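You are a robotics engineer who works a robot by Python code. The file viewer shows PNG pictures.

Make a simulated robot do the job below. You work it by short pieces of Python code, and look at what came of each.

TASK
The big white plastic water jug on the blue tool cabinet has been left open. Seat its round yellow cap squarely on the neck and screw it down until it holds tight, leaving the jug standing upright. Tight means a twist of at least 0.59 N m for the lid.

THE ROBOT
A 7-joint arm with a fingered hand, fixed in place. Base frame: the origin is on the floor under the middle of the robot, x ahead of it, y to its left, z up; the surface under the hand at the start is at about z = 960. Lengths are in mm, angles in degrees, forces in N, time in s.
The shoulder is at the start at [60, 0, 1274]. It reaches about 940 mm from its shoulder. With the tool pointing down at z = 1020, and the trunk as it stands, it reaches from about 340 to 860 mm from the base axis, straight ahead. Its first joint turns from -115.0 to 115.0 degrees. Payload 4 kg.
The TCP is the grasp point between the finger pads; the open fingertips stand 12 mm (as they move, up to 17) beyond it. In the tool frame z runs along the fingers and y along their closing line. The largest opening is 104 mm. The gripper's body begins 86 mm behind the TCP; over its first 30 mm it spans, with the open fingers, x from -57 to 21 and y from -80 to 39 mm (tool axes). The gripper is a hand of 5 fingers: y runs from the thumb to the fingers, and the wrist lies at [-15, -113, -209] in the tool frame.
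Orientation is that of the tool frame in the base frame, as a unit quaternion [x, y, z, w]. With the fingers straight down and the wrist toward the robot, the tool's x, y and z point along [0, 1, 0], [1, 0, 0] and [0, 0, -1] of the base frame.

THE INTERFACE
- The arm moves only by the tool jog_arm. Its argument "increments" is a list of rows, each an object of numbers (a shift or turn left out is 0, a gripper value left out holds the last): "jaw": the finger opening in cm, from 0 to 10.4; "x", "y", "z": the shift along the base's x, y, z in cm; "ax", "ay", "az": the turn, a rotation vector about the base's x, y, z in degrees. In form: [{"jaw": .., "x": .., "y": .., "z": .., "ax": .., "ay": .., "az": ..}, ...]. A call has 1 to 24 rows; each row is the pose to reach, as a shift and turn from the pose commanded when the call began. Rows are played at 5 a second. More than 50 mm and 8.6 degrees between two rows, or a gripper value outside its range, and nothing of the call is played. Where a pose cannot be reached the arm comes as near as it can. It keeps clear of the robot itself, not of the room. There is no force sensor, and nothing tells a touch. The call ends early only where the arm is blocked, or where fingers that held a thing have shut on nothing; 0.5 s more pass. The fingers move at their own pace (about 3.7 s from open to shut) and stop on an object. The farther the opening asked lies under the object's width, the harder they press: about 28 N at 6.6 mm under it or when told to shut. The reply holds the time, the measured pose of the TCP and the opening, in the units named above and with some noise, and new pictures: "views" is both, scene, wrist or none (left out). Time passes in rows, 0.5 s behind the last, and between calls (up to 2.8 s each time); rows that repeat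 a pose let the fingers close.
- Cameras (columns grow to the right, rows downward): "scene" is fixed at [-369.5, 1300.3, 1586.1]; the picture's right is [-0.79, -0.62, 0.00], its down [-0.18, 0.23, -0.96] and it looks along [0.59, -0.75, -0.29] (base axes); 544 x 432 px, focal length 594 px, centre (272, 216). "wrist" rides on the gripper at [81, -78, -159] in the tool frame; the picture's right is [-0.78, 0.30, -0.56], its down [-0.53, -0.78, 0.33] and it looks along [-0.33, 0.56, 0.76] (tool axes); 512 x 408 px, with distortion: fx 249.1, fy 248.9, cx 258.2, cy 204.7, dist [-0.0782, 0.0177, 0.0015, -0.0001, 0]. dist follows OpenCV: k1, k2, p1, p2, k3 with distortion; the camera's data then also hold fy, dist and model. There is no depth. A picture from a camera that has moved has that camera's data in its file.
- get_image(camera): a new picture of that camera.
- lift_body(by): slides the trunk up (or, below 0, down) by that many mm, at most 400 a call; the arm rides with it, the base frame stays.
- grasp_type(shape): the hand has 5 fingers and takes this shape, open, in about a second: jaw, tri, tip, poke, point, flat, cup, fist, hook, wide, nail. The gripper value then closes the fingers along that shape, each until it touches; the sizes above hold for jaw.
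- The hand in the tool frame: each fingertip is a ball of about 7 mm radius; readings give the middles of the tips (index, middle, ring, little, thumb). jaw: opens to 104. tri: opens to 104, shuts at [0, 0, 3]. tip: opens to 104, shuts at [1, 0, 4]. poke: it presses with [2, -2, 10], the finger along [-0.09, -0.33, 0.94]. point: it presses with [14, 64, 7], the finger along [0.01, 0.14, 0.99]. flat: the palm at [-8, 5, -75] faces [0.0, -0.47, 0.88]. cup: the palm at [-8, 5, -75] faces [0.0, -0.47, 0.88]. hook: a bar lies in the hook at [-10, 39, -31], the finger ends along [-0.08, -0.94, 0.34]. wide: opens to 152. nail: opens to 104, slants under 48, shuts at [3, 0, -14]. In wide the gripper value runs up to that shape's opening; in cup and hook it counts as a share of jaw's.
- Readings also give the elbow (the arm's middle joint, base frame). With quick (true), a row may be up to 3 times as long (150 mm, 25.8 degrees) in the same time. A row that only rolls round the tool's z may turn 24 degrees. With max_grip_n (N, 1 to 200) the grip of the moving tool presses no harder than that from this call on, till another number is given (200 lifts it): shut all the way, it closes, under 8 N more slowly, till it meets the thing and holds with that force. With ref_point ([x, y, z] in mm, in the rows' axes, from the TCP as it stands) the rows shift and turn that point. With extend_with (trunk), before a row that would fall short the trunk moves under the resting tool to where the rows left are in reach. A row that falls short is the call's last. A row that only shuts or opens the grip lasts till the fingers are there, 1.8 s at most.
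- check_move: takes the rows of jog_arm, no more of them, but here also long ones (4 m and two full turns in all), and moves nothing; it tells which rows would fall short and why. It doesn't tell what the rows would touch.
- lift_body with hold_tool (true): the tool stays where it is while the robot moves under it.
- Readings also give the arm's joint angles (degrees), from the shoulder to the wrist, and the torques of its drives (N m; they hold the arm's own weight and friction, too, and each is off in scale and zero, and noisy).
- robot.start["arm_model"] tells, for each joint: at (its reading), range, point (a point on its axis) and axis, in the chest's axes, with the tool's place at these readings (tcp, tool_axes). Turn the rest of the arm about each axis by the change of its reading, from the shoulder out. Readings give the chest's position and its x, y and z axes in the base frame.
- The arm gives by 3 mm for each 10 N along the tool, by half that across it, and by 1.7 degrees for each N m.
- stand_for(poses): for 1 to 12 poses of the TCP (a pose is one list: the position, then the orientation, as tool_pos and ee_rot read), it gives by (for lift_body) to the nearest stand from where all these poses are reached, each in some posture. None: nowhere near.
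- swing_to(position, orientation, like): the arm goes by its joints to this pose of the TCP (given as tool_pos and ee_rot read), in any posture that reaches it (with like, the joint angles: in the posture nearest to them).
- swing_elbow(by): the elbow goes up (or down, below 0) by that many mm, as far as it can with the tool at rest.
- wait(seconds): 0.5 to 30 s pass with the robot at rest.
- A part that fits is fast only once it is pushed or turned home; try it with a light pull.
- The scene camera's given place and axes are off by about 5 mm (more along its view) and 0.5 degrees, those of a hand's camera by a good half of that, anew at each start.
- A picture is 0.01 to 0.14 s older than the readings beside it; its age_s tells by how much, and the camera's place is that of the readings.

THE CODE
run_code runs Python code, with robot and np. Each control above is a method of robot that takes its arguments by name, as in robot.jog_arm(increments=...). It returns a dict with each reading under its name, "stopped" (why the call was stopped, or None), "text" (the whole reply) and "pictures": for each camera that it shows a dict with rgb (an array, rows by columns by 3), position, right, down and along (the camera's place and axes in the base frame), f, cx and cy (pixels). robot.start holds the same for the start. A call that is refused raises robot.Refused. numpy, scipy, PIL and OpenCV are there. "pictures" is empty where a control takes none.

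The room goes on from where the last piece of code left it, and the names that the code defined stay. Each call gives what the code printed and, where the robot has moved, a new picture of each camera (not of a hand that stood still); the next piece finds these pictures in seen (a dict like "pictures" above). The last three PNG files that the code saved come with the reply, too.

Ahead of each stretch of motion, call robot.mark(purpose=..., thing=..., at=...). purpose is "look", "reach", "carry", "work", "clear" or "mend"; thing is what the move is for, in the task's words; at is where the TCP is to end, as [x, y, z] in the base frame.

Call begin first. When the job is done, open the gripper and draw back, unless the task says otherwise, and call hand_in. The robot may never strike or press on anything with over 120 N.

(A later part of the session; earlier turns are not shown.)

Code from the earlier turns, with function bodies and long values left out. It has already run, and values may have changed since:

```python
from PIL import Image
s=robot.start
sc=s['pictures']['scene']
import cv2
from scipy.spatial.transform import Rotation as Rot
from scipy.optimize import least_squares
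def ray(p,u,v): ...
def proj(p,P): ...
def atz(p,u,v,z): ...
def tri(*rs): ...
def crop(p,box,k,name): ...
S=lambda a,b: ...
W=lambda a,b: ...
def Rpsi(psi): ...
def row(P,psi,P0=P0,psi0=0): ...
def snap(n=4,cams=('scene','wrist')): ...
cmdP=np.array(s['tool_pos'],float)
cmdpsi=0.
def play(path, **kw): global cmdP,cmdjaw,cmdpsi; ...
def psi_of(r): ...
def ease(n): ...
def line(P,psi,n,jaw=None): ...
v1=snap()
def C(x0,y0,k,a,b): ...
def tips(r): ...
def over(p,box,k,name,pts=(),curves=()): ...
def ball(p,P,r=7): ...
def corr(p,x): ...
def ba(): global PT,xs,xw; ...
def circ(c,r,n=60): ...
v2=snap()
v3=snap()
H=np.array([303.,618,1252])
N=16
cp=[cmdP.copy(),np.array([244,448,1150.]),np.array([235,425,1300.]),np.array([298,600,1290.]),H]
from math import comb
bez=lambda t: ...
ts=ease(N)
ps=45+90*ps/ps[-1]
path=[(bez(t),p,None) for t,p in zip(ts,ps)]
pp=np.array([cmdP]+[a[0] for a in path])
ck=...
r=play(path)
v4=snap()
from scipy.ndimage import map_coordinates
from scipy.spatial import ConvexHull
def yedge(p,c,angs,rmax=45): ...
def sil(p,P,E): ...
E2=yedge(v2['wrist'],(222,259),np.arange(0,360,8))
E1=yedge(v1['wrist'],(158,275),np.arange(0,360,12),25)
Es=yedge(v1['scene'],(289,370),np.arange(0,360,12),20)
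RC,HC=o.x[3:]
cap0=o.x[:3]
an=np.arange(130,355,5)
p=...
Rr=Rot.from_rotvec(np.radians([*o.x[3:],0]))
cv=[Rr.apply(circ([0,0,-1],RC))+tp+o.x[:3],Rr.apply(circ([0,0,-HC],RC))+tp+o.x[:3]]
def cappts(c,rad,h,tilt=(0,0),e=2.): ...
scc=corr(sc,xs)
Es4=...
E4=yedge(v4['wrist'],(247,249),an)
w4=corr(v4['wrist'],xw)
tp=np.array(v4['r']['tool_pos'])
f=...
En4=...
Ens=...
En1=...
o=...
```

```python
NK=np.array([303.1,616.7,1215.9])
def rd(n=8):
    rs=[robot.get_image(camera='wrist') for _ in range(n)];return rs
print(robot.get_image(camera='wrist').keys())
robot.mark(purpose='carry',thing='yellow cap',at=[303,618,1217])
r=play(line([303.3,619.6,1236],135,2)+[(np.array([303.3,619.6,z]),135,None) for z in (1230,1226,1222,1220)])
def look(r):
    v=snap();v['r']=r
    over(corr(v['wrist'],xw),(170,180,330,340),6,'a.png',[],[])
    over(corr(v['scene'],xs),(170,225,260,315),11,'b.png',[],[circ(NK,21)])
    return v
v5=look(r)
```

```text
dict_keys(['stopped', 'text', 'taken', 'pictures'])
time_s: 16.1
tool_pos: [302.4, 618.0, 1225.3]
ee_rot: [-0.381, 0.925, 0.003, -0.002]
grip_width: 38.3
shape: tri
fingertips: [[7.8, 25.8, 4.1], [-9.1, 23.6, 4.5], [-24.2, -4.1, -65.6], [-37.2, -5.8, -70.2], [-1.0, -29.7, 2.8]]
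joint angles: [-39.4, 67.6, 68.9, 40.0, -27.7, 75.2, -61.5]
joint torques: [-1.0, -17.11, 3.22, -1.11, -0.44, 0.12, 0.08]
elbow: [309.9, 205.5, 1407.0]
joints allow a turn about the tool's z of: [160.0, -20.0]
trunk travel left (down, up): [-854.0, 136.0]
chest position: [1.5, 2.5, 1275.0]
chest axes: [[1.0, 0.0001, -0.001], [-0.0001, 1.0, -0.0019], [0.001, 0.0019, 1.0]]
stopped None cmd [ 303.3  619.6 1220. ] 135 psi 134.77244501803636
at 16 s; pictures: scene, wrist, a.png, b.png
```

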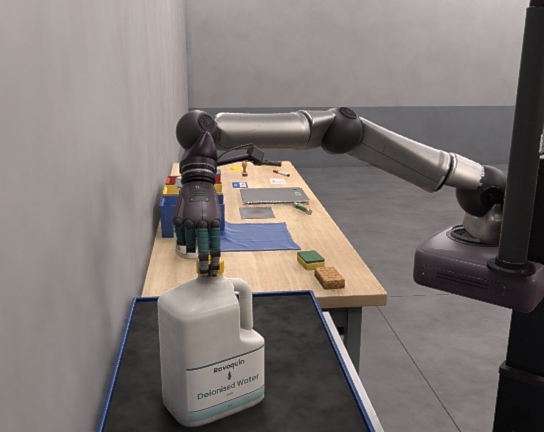

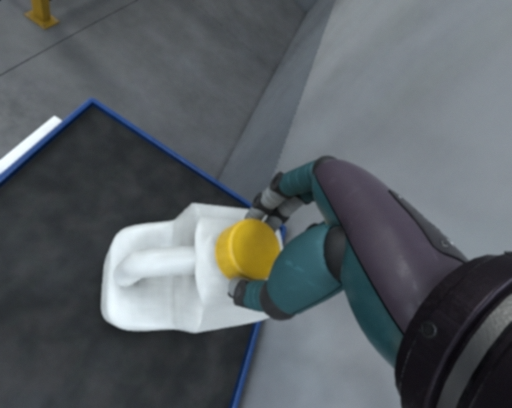

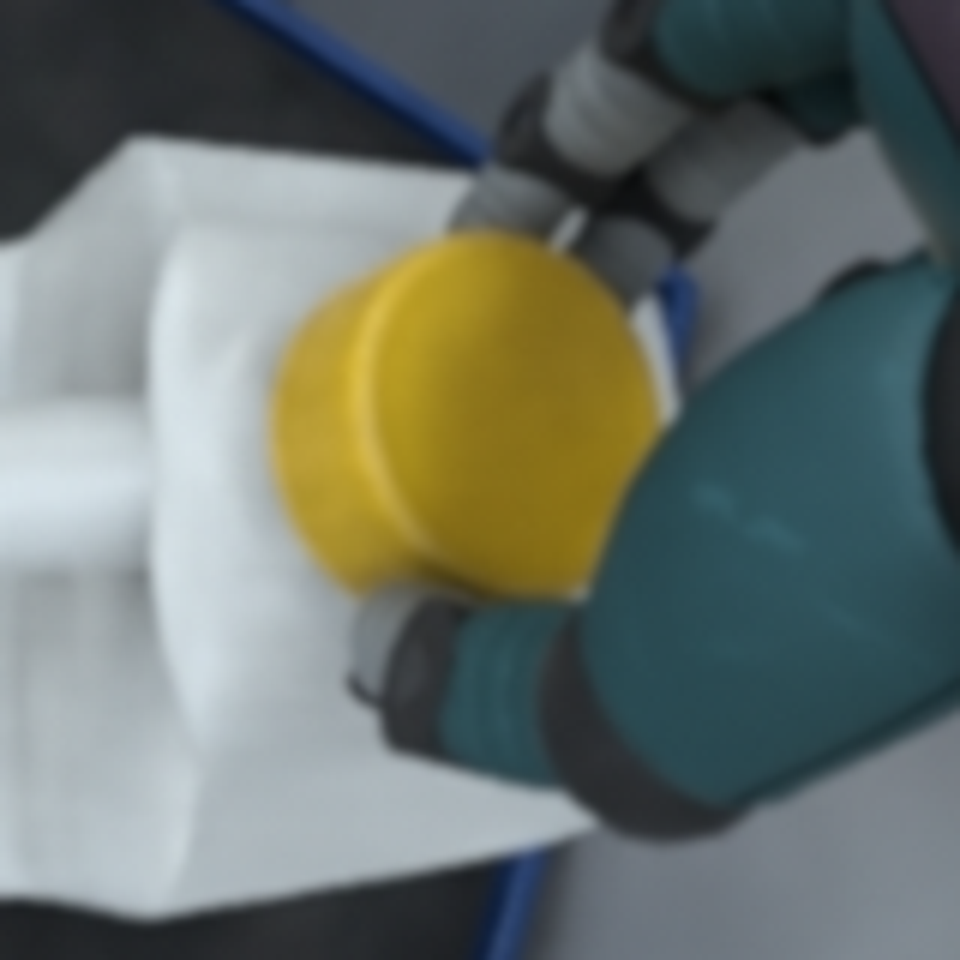

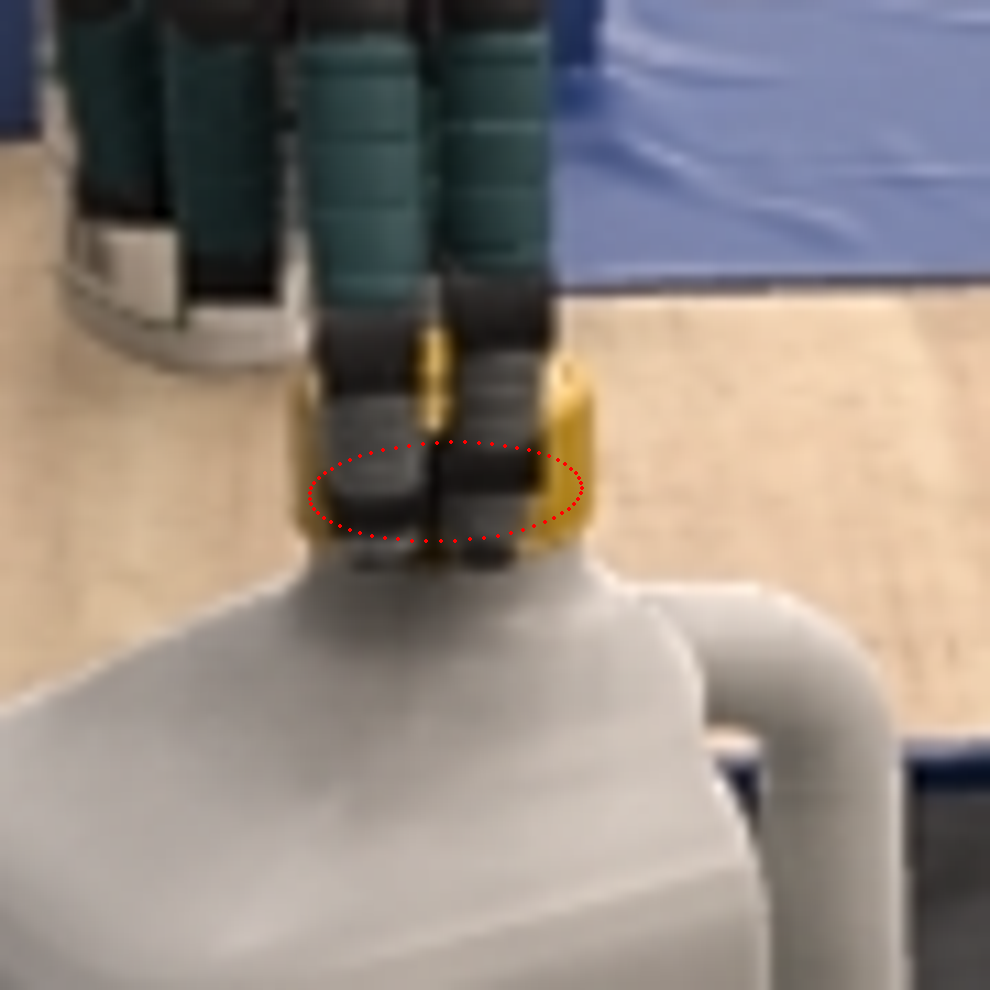

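```python
Es5=np.array([C(170,225,11,*a) for a in [(291,430),(294,510),(595,420),(596,500),(555,348),(585,368),(325,553),(535,556),(580,540),(303,537)]])
E5=yedge(v5['wrist'],(247,249),an);w5=corr(v5['wrist'],xw)
f=lambda x:np.r_[sil(w5,cappts(x[:3],23.47,22,x[3:5],1.5),E5),sil(scc,cappts(x[:3],23.47,22,x[3:5],1.5),Es5)]
o=least_squares(f,[303,617,1234,0,0]);print(o.x,o.fun.std(),o.fun[-10:])
print('bottom centre',o.x[:3]+Rot.from_rotvec(np.radians([*o.x[3:],0])).apply([0,0,-22]))
crop(v5['scene'],(185,245,235,295),18,'a.png')
d=np.abs(v5['scene']['rgb'].astype(int)-v4['scene']['rgb']).clip(0,63)*4
Image.fromarray(d.astype(np.uint8)).crop((140,240,290,432)).resize((750,960)).save('b.png')
```

```text
[ 303.56  616.46 1233.41   -0.56    0.96] 0.13301072648529713 [ 0.    0.12 -0.1  -0.3   0.03 -0.15 -0.28 -0.22  0.12 -0.26]
bottom centre [ 303.19  616.25 1211.41]
at 16 s; pictures: a.png, b.png
```

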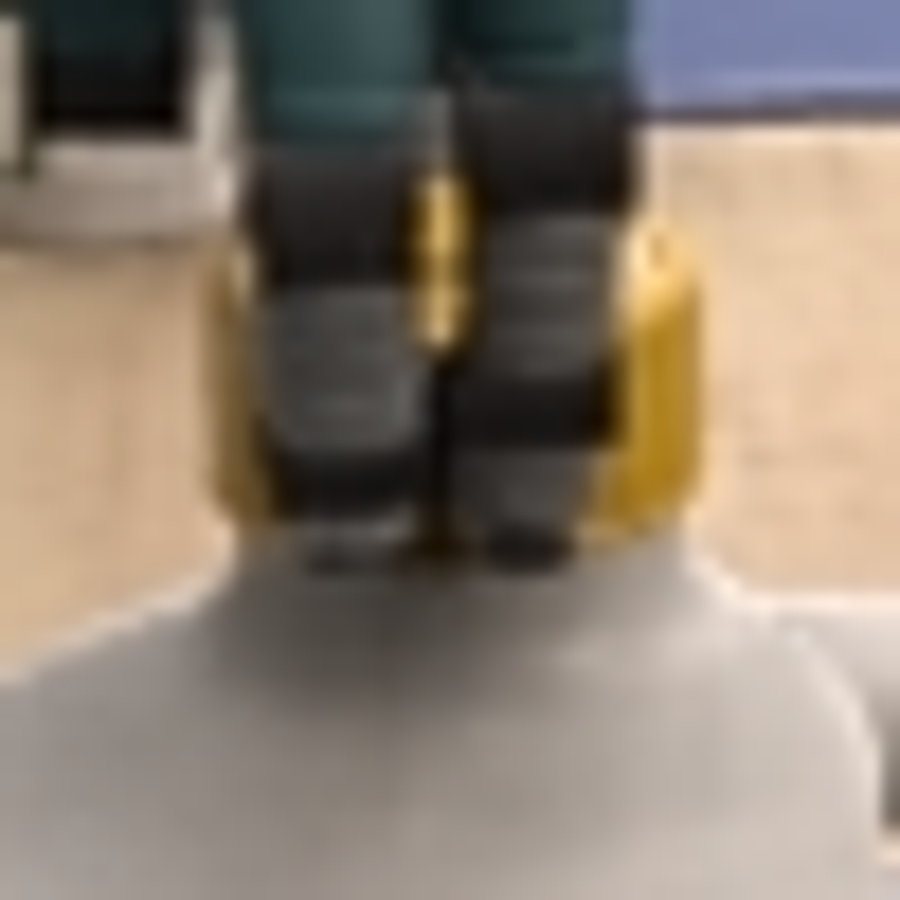

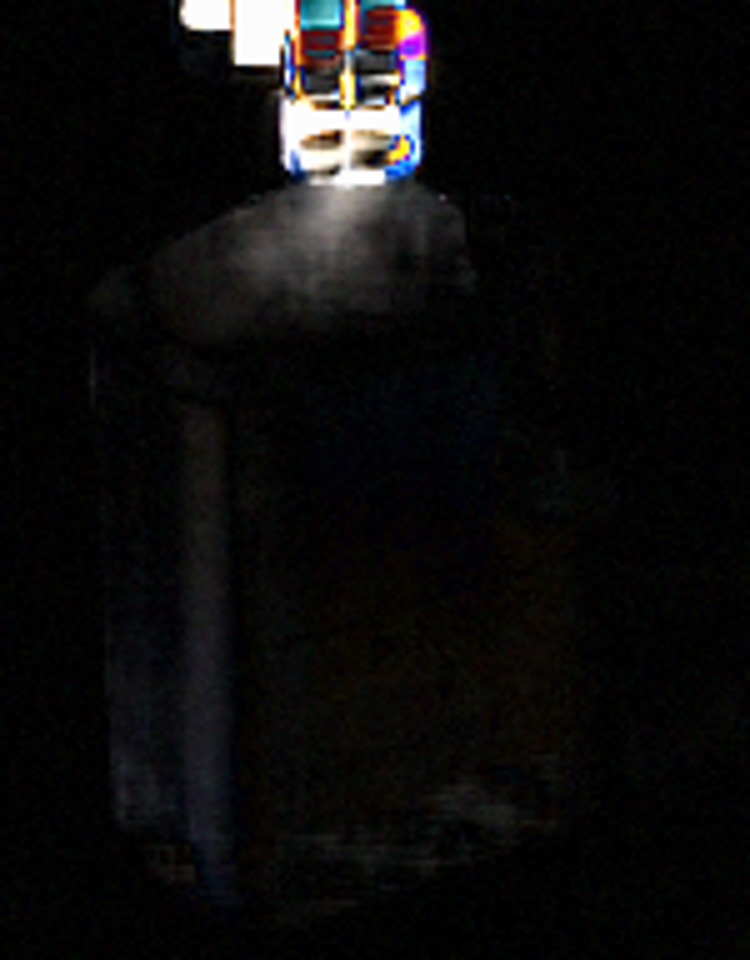

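```python
CT=np.array([0.4,-1.7,0]);AX=np.array([304.1,618.1])
def at(psi,z): return np.r_[AX,z]-Rpsi(psi).apply(CT)
def turn(psi,z,jaw=None,step=8.3):
    n=int(np.ceil(abs(psi-cmdpsi)/step));t=np.arange(1,n+1)/n
    return [(at(cmdpsi+(psi-cmdpsi)*a,cmdP[2]+(z-cmdP[2])*a),cmdpsi+(psi-cmdpsi)*a,jaw) for a in t]
def jugmove(v):
    g=lambda p:cv2.cvtColor(p['rgb'],cv2.COLOR_RGB2GRAY)
    pts=np.float32([[229,375],[203,394],[252,380],[229,366],[188,370],[190,416],[242,335]])
    q,st,_=cv2.calcOpticalFlowPyrLK(g(v4['scene']),g(v['scene']),pts,None,winSize=(15,15),maxLevel=2)
    print('jug shift px',(q-pts).round(1).tolist())
robot.mark(purpose='work',thing='yellow cap',at=[303,617,1224])
r=play(turn(85,1221,jaw=0),max_grip_n=22)
v6=look(r);jugmove(v6)
```

```text
time_s: 18.1
tool_pos: [305.4, 617.5, 1224.5]
ee_rot: [0.042, 0.999, 0.0, 0.001]
grip_width: 35.2
shape: tri
fingertips: [[8.7, 23.8, 4.1], [-8.0, 23.7, 4.3], [-24.2, -4.1, -65.6], [-37.2, -5.8, -70.2], [-1.0, -29.7, 2.8]]
joint angles: [-37.3, 48.7, 49.8, 67.7, -34.6, 41.3, -2.4]
joint torques: [-2.04, -15.53, 4.66, -1.64, 0.19, -0.04, 0.17]
elbow: [269.4, 160.9, 1502.5]
joints allow a turn about the tool's z of: [110.0, -70.0]
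trunk travel left (down, up): [-854.0, 136.0]
chest position: [1.7, 2.1, 1274.7]
chest axes: [[1.0, -0.0001, -0.0011], [0.0001, 1.0, -0.0016], [0.0011, 0.0016, 1.0]]
stopped None cmd [ 304.65  619.76 1221.  ] 85.0 psi 85.18517712160818
jug shift px [[-0.0, -0.0], [0.0, 0.0], [0.0, -0.0], [0.0, 0.0], [-0.0, 0.0], [-0.10000000149011612, 0.0], [0.30000001192092896, 0.20000000298023224]]
at 18 s; pictures: scene, wrist, a.png, b.png
```

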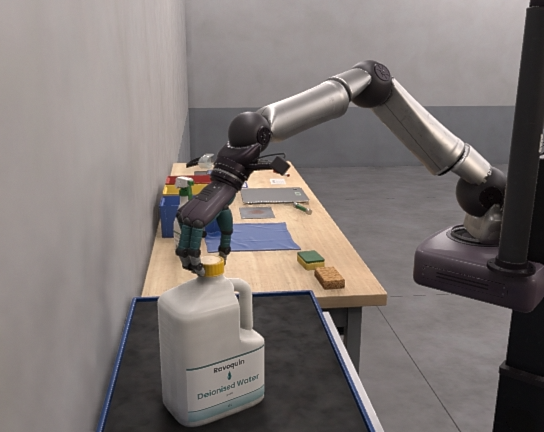

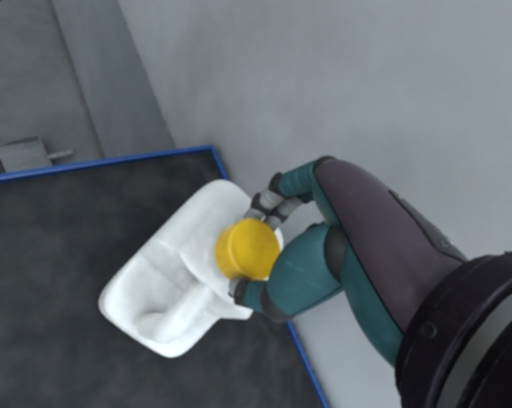

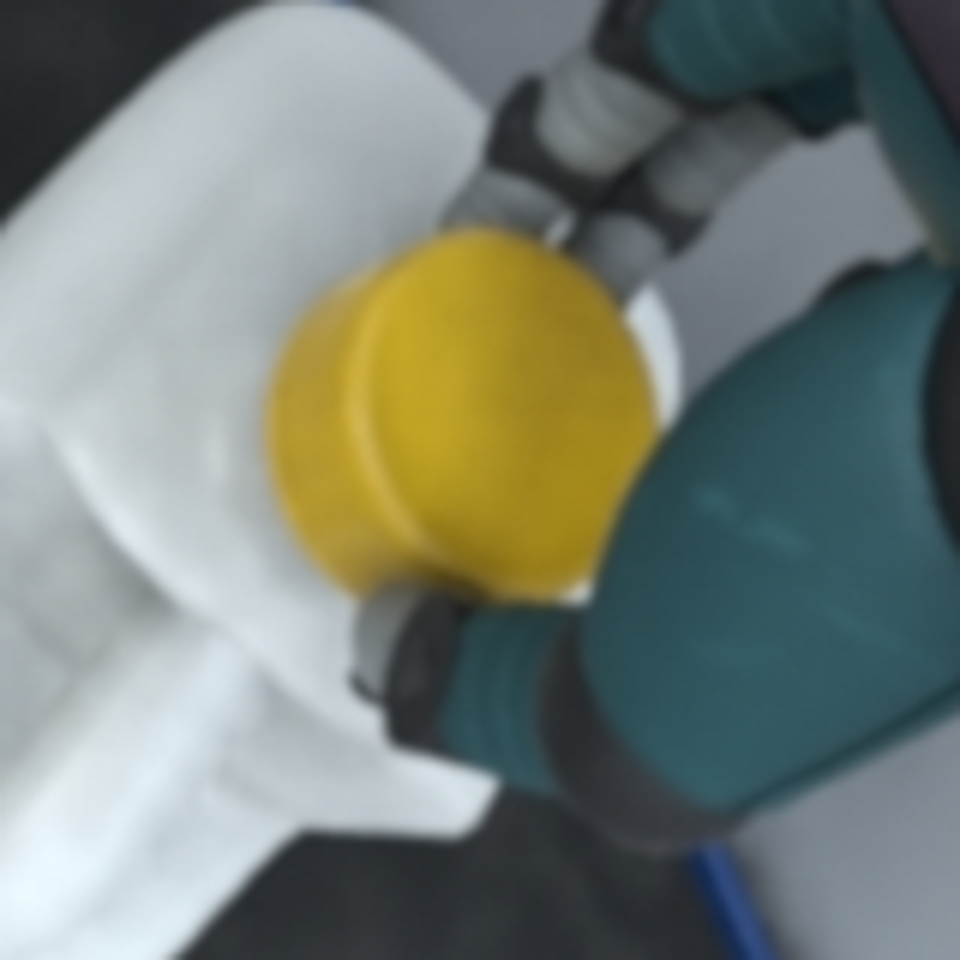

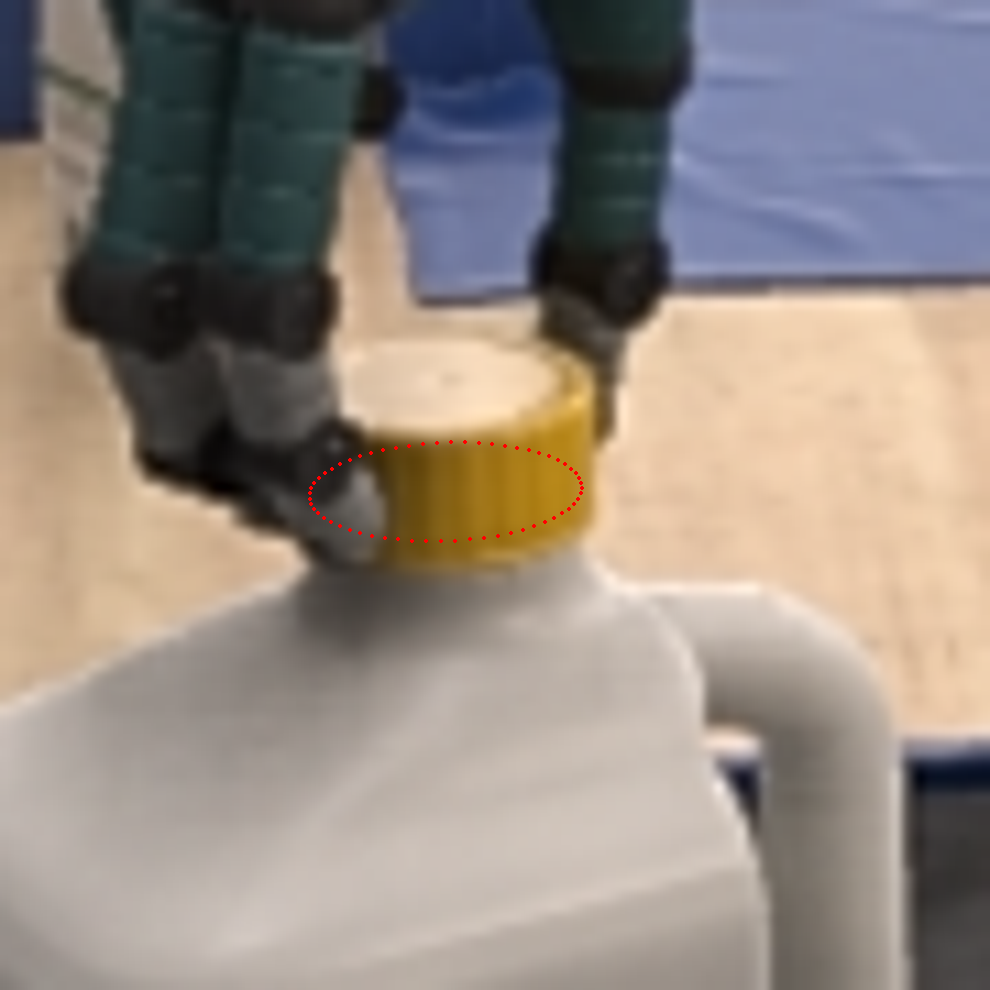

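```python
AX=np.array([303.6,618.1])
r=play(turn(-15,1220.3))
v7=look(r);jugmove(v7)
```

```text
time_s: 21.1
tool_pos: [303.9, 612.9, 1223.3]
ee_rot: [0.793, 0.609, 0.003, 0.0]
grip_width: 36.3
shape: tri
fingertips: [[8.3, 24.7, 4.1], [-7.6, 24.6, 3.3], [-24.2, -4.1, -65.6], [-37.2, -5.8, -70.2], [-0.4, -29.5, 2.8]]
joint angles: [-76.3, 56.1, 5.7, 39.9, -41.8, 88.0, 97.6]
joint torques: [-2.67, -18.79, 2.15, -4.34, 0.21, -1.35, 0.34]
elbow: [129.6, 284.8, 1470.0]
joints allow a turn about the tool's z of: [20.0, -170.0]
trunk travel left (down, up): [-854.0, 136.0]
chest position: [-0.7, 1.0, 1273.9]
chest axes: [[1.0, 0.0, -0.0002], [0.0, 1.0, -0.0011], [0.0002, 0.0011, 1.0]]
stopped None cmd [ 305.14  617.27 1220.3 ] -15.0 psi -14.95415456719835
jug shift px [[0.0, 0.0], [-0.0, 0.0], [0.10000000149011612, -0.10000000149011612], [0.0, 0.0], [0.30000001192092896, -0.0], [0.4000000059604645, -0.10000000149011612], [1.5, 0.5]]
at 21 s; pictures: scene, wrist, a.png, b.png
```

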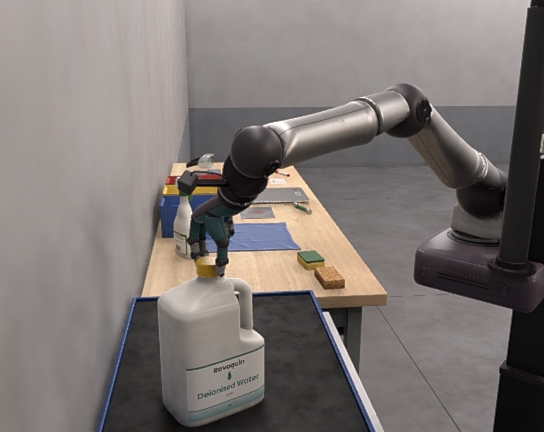

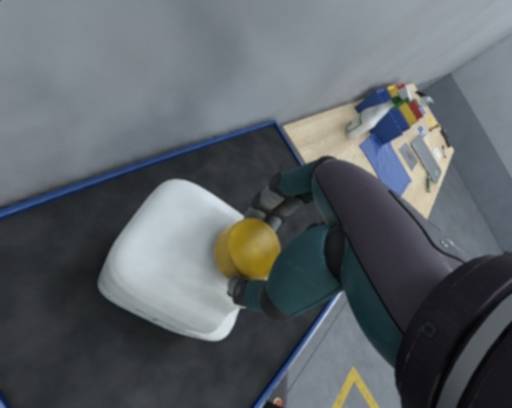

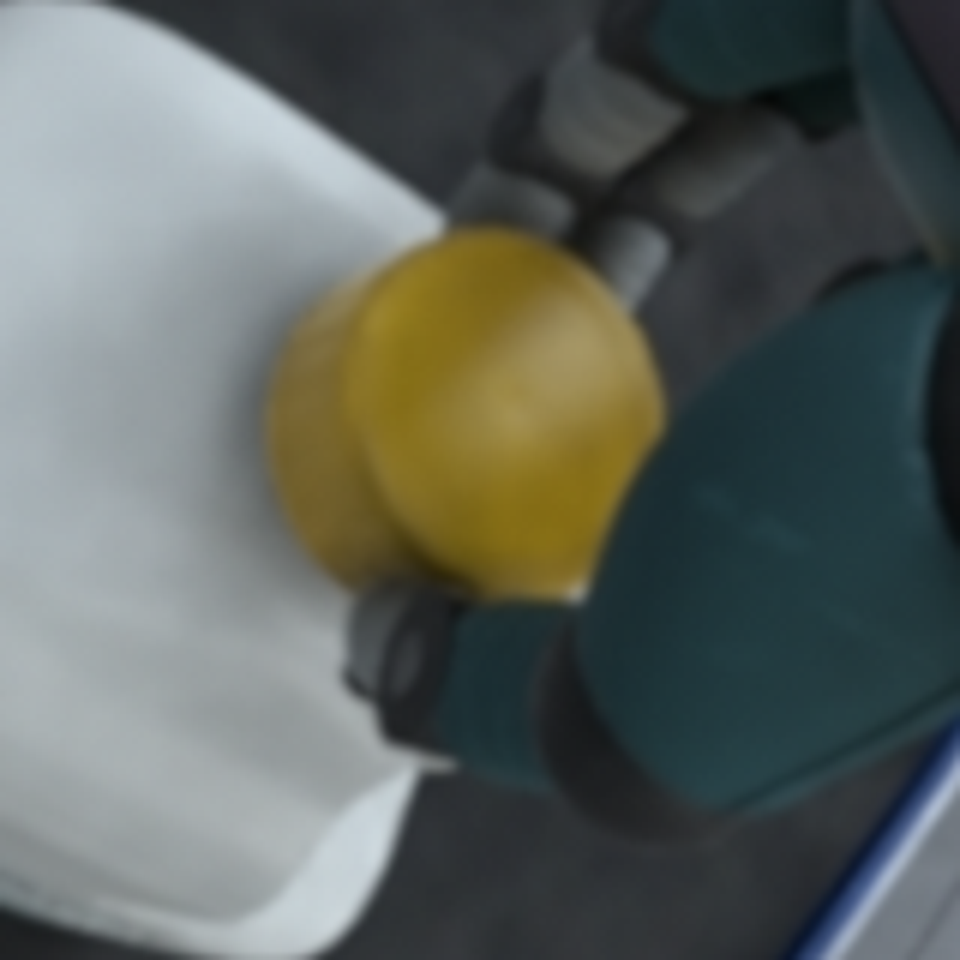

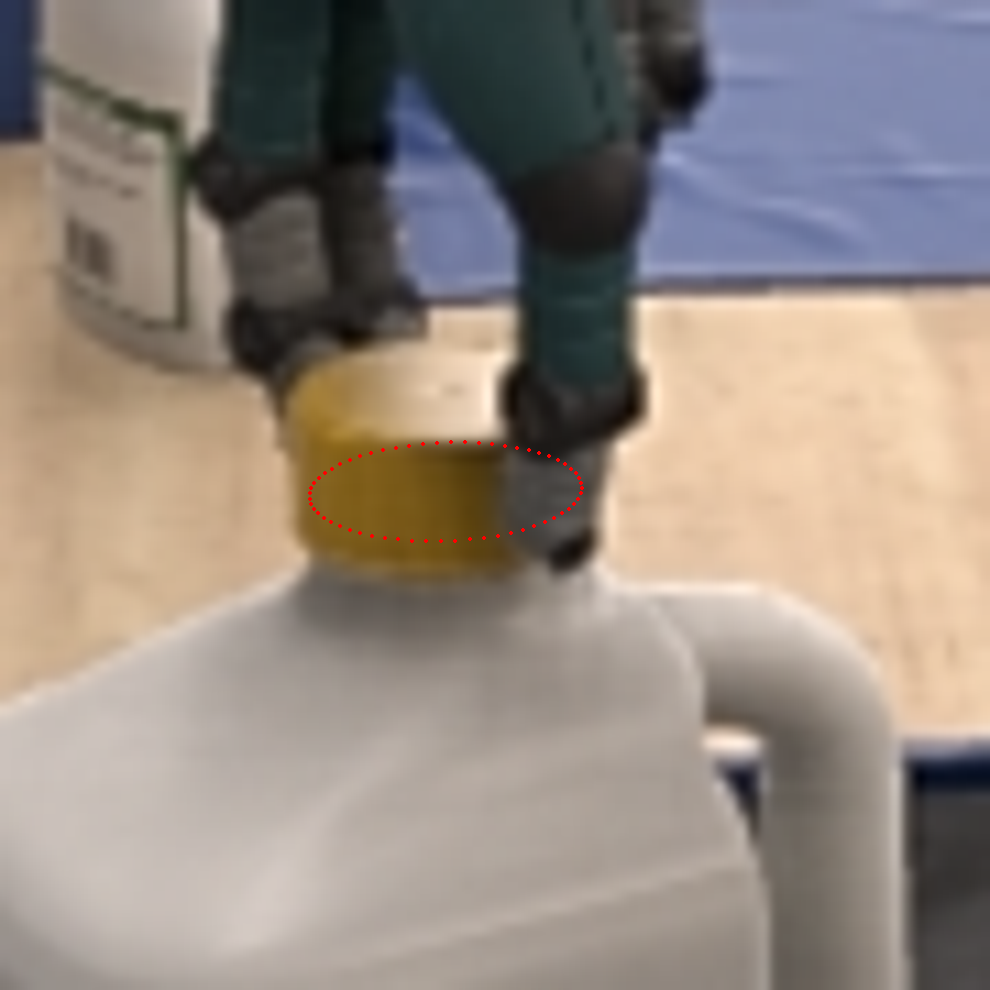

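```python
robot.mark(purpose='reach',thing='yellow cap',at=[303,618,1223])
Pb=np.array([303.3,619.4,1223.6])
path=[(cmdP+[0,0,2.5],-15,66),(Pb,-9,66)]+[(Pb,p,66) for p in (3,19,37,56,75,93,109,122,131,135)]
r=play(path);v8=snap();v8['r']=r
crop(v8['wrist'],(170,180,330,340),6,'c.png')
r=play([(Pb,135,0),(Pb,135,0)],max_grip_n=200)
v9=look(r);jugmove(v9)
```

```text
time_s: 24.0
tool_pos: [301.7, 617.1, 1223.3]
ee_rot: [-0.382, 0.924, 0.001, -0.003]
grip_width: 66.2
shape: tri
fingertips: [[7.9, 40.4, 3.8], [-9.0, 39.3, 4.2], [-24.6, -6.6, -54.4], [-35.7, -8.5, -62.5], [0.3, -40.3, 3.3]]
joint angles: [-39.0, 67.5, 68.9, 40.6, -27.5, 75.1, -61.4]
joint torques: [-1.07, -23.15, 7.14, -2.36, 1.13, -0.25, 0.12]
elbow: [309.7, 205.7, 1405.8]
joints allow a turn about the tool's z of: [160.0, -20.0]
trunk travel left (down, up): [-854.0, 136.0]
chest position: [1.9, 3.9, 1274.2]
chest axes: [[1.0, -0.0001, -0.0014], [0.0001, 1.0, -0.0026], [0.0014, 0.0026, 1.0]]
stopped None cmd [ 303.3  619.4 1223.6] 135 psi 134.9217841505678
time_s: 26.5
tool_pos: [301.5, 616.4, 1224.1]
ee_rot: [-0.381, 0.924, 0.0, -0.003]
grip_width: 35.6
shape: tri
fingertips: [[9.6, 23.8, 3.9], [-8.5, 24.5, 4.1], [-24.8, -6.5, -63.1], [-35.7, -6.8, -68.7], [1.2, -30.8, 2.9]]
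joint angles: [-39.1, 67.5, 68.8, 40.5, -27.5, 75.1, -61.2]
joint torques: [0.61, -24.0, 6.52, -2.64, 0.52, -0.39, 0.08]
elbow: [309.7, 205.7, 1405.8]
joints allow a turn about the tool's z of: [160.0, -20.0]
trunk travel left (down, up): [-854.0, 136.0]
chest position: [1.5, 4.0, 1274.2]
chest axes: [[1.0, 0.0001, -0.0011], [-0.0001, 1.0, -0.0026], [0.0011, 0.0026, 1.0]]
stopped None cmd [ 303.3  619.4 1223.6] 135 psi 134.81603273508696
jug shift px [[-0.0, -0.0], [-0.0, 0.0], [-0.0, 0.0], [-0.0, 0.0], [0.0, -0.0], [0.10000000149011612, 0.0], [-0.10000000149011612, -0.0]]
at 26 s; pictures: scene, wrist, c.png, a.png, b.png
```

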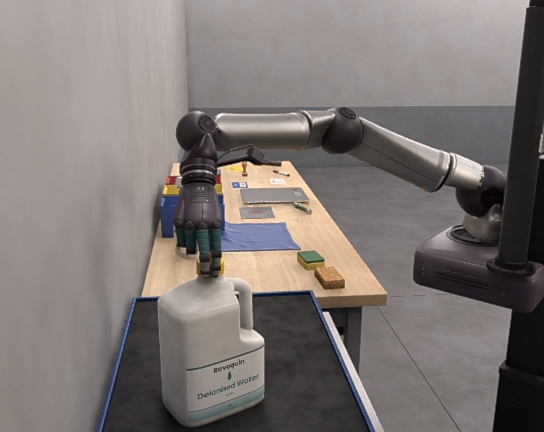

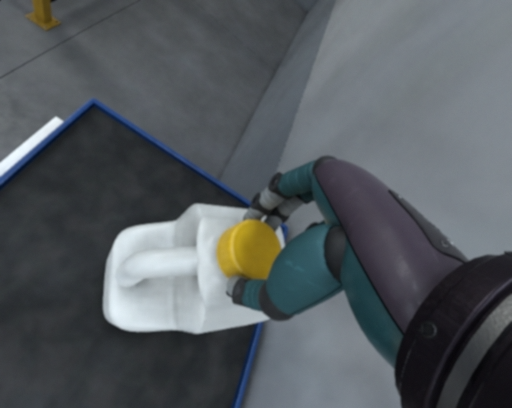

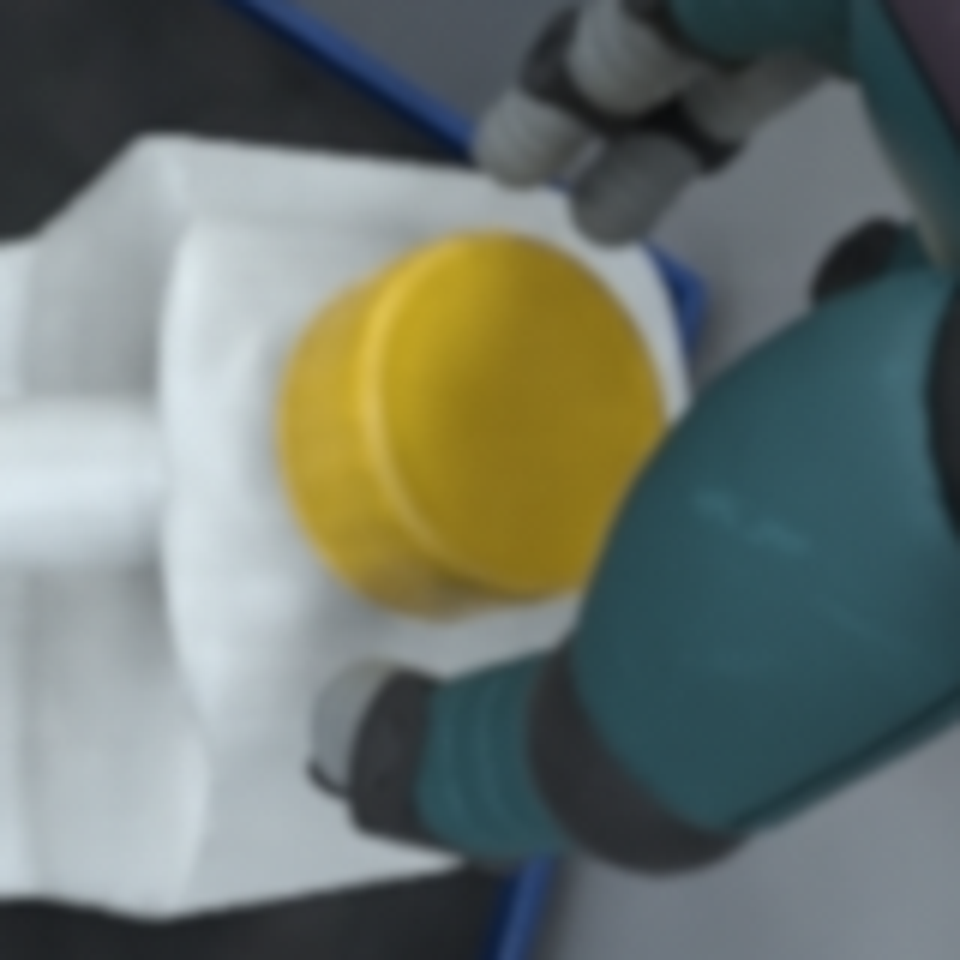

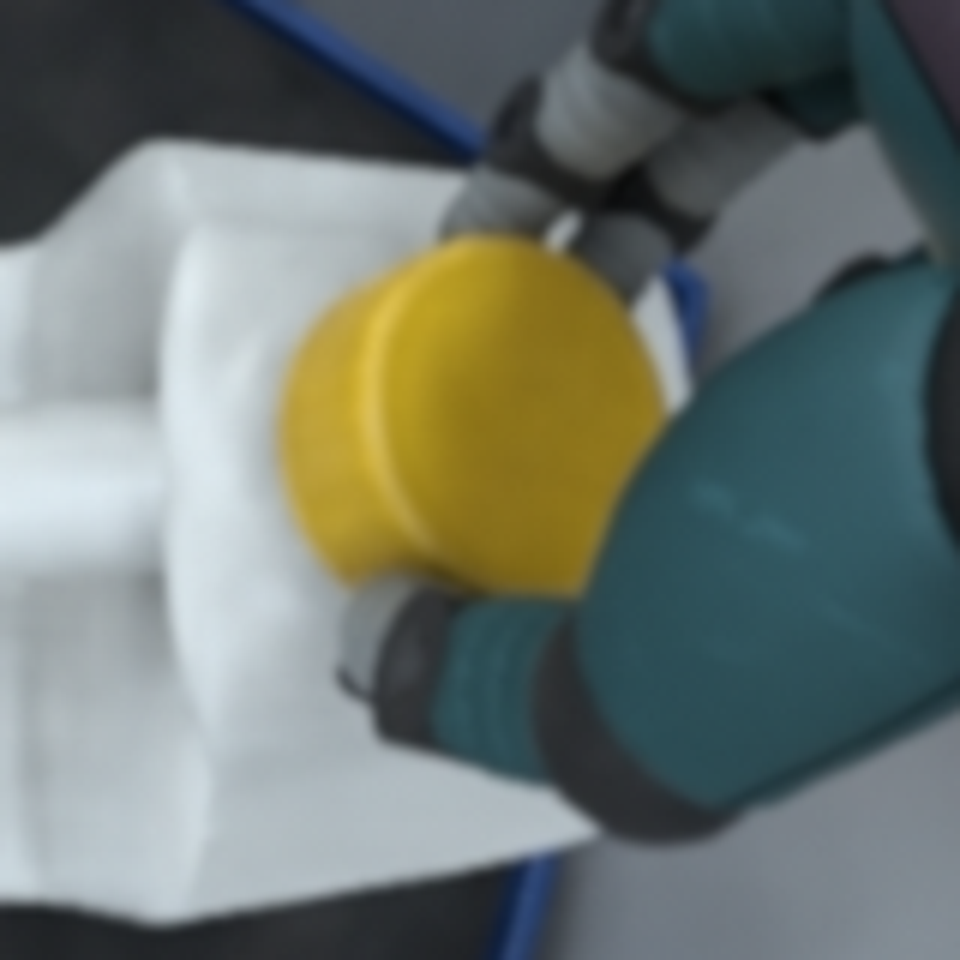

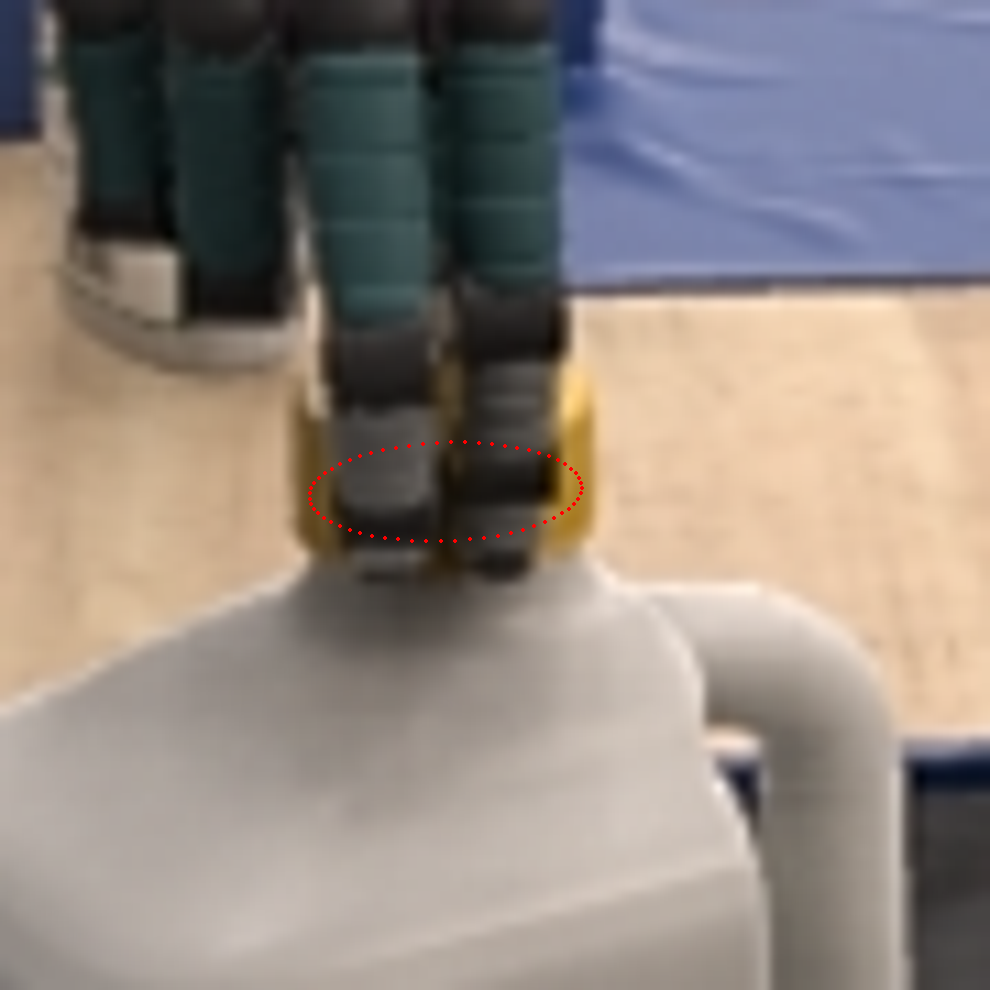

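```python
AM=s['arm_model']
def fk(r):
    q=np.array(r['joint angles'])-AM['at'];P=np.array(AM['point']+[AM['tcp']],float);A=np.array(AM['axis'],float);Tm=np.array(AM['tool_axes'],float)
    for i in range(7):
        R=Rot.from_rotvec(A[i]/np.linalg.norm(A[i])*np.radians(q[i]))
        P[i+1:]=P[i]+R.apply(P[i+1:]-P[i]);Tm=R.apply(Tm)
        if i<6:A[i+1:]=R.apply(A[i+1:])
    return P/1000,A,Tm
def Ygrav(r):
    P,A,Tm=fk(r);up=np.array([0,0,1.]);cols=[]
    u=lambda a:a/np.linalg.norm(a)
    for d,n in [(u(P[3]-P[1]),3),(u(P[5]-P[3]),5),(Tm[0],7),(Tm[1],7),(Tm[2],7)]:
        c=A@np.cross(d,up);c[n:]=0;cols.append(c)
    return np.c_[np.array(cols).T,np.eye(7)]
SG=np.array([.35,.5,.35,.25,.07,.07,.03])
free=[s,v1['r'],v2['r'],v4['r'],v8['r']]
def fitg():
    global th
    Y=np.vstack([Ygrav(a)/SG[:,None] for a in free]);y=np.concatenate([np.array(a['joint torques'])/SG for a in free])
    th=np.linalg.lstsq(Y,y,rcond=None)[0];print(th,(Y@th-y).std())
fitg()
def wrench(r):
    P,A,Tm=fk(r);J=np.c_[np.cross(A,P[7]-P[:7]),A];t=np.array(r['joint torques'])-Ygrav(r)@th
    M=np.vstack([J/SG[:,None],np.diag([1/20,1/20,1/30,1/.25,1/.25,1/5])]);w=np.linalg.lstsq(M,np.r_[t/SG,np.zeros(6)],rcond=None)[0]
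    return w,np.sqrt(np.linalg.inv(M.T@M)[5,5])
for v in (v5,v6,v7,v8,v9): print(wrench(v['r']))
import io,contextlib
def quiet(path,**kw):
    with contextlib.redirect_stdout(io.StringIO()): r=play(path,**kw)
    w,sd=wrench(r);print('psi',round(cmdpsi,1),'lag',round(psi_of(r)-cmdpsi,2),r['tool_pos'],'w',w,round(sd,2),r['joint torques'],r['grip_width'],r['stopped'],[r['fingertips'][i] for i in (0,1,4)])
    return r,w
def jugshift(p):
    g=lambda p:cv2.cvtColor(p['rgb'],cv2.COLOR_RGB2GRAY)
    pts=np.float32([[229,375],[203,394],[252,380],[229,366]])
    q,st,_=cv2.calcOpticalFlowPyrLK(g(v4['scene']),g(p),pts,None,winSize=(15,15),maxLevel=2)
    return float(np.linalg.norm(q-pts,axis=1).max())
CT=np.array([-0.6,-1.2,0]);AX=cmdP[:2]+Rpsi(135).apply(CT)[:2]+[-.5,0];print(AX)
robot.mark(purpose='work',thing='yellow cap',at=[303,616,1221])
for psi,z in [(110,1220.3),(85,1220),(60,1219.7),(35,1219.4),(19,1219.2),(3,1219),(-13,1218.8)]:
    r,w=quiet(turn(psi,z,step=8.4),views='scene');js=jugshift(r['pictures']['scene']);print('  jug',js)
    if js>1 or w[5]<-.45 or psi_of(r)-psi>.8 or r['stopped']: break
v10=look(r)
```

```text
[19.19  6.71  0.08  1.1   5.9  -0.55 -0.44  1.64  1.95 -0.02  0.14  0.08] 1.4847858605338178
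(array([ 1.68,  1.68, -9.1 , -0.53, -0.03,  0.12]), np.float64(0.12997227379850315))
(array([-1.51,  1.16, -6.93, -0.33, -0.03, -0.1 ]), np.float64(0.10390982353754812))
(array([-0.56,  7.4 , -6.24, -0.08,  0.29, -0.16]), np.float64(0.13258377836570212))
(array([ 0.33,  0.69,  1.32, -0.22,  0.11,  0.18]), np.float64(0.13014070907770303))
(array([ 1.81, -0.45,  1.31, -0.08, -0.16, -0.02]), np.float64(0.12995221271387591))
[304.07 618.98]
psi 110.0 lag 0.28 [302.3, 617.1, 1223.1] w [ 1.68  0.97 -3.83 -0.17 -0.4  -0.33] 0.11 [0.38, -19.69, 5.19, -2.81, -0.46, -0.71, 0.11] 34.1 None [[9.4, 22.4, 3.7], [-8.5, 24.5, 4.1], [-0.6, -29.6, 2.4]]
  jug 0.03679526597261429
psi 85.0 lag -0.04 [302.6, 617.2, 1221.9] w [ 1.68  1.23 -4.67 -0.26 -0.55 -0.49] 0.11 [0.3, -17.84, 3.63, -3.6, -0.79, -0.57, 0.11] 33.5 None [[9.4, 22.4, 3.7], [-8.5, 24.5, 4.1], [-0.6, -29.6, 2.4]]
  jug 0.037053871899843216
at 29 s; pictures: scene, wrist, a.png, b.png
```

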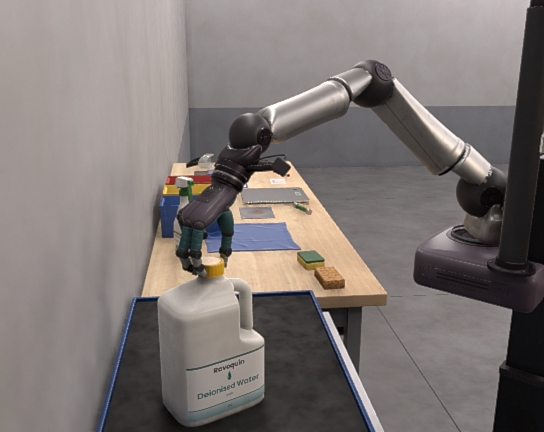

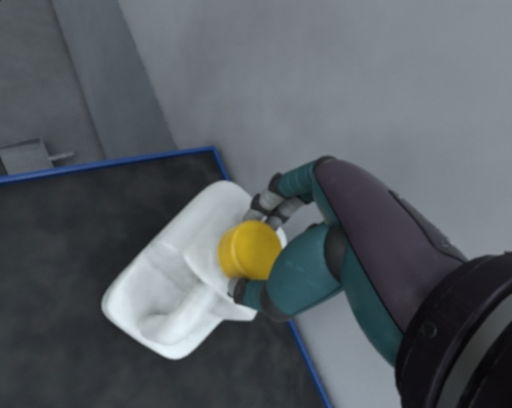

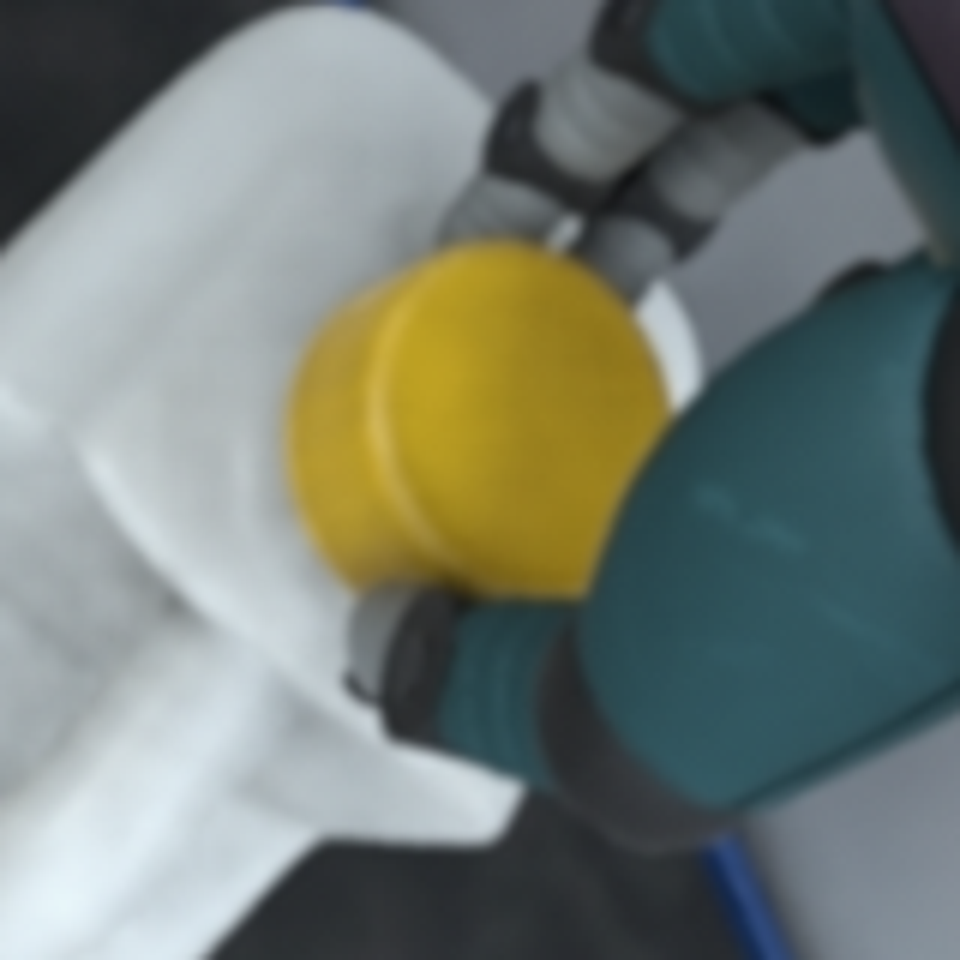

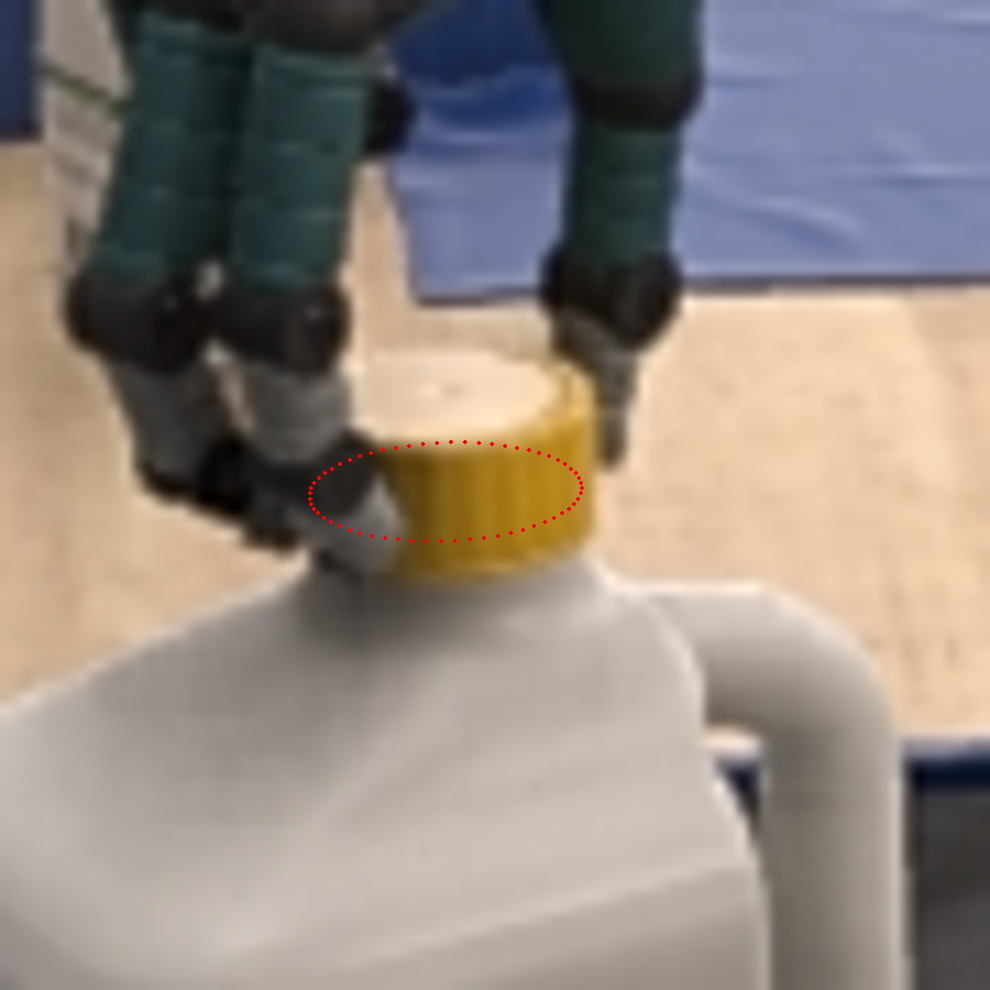

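```python
AX=AX+[-.3,-.5]
for psi,z in [(52,1219.3),(19,1218.9),(3,1218.7),(-14,1218.5)]:
    r,w=quiet(turn(psi,z,step=8.55),views='scene');js=jugshift(r['pictures']['scene']);print('  jug',js)
    if js>1 or r['joint torques'][6]>.6 or psi_of(r)-psi>.8 or r['stopped']: break
v11=look(r)
```

```text
psi 52.0 lag -0.07 [302.9, 616.4, 1221.9] w [-0.21  0.87 -4.56 -0.06 -0.29 -0.26] 0.1 [-1.05, -17.17, 2.43, -3.5, -0.46, -0.36, 0.17] 33.5 None [[9.4, 22.4, 3.7], [-8.5, 24.5, 4.1], [-0.6, -29.6, 2.4]]
  jug 0.0319364070892334
psi 19.0 lag 0.79 [304.3, 617.8, 1222.0] w [-0.24 -1.96 -3.58 -0.25  0.21 -0.39] 0.11 [-0.24, -17.66, 0.69, -3.29, -0.24, 0.77, 0.26] 31.8 None [[9.8, 21.8, 4.7], [-6.5, 25.2, 3.7], [-6.9, -29.3, 2.3]]
  jug 0.049270324409008026
psi 3.0 lag 0.97 [304.3, 617.3, 1221.6] w [ 1.13  0.44 -4.29 -0.15  0.22 -0.38] 0.12 [0.38, -18.4, 0.86, -3.7, -0.52, 0.33, 0.36] 32.7 None [[10.3, 23.3, 3.7], [-8.0, 23.6, 4.1], [-1.2, -30.0, 2.9]]
  jug 35.348182678222656
at 33 s; pictures: scene, wrist, a.png, b.png
```

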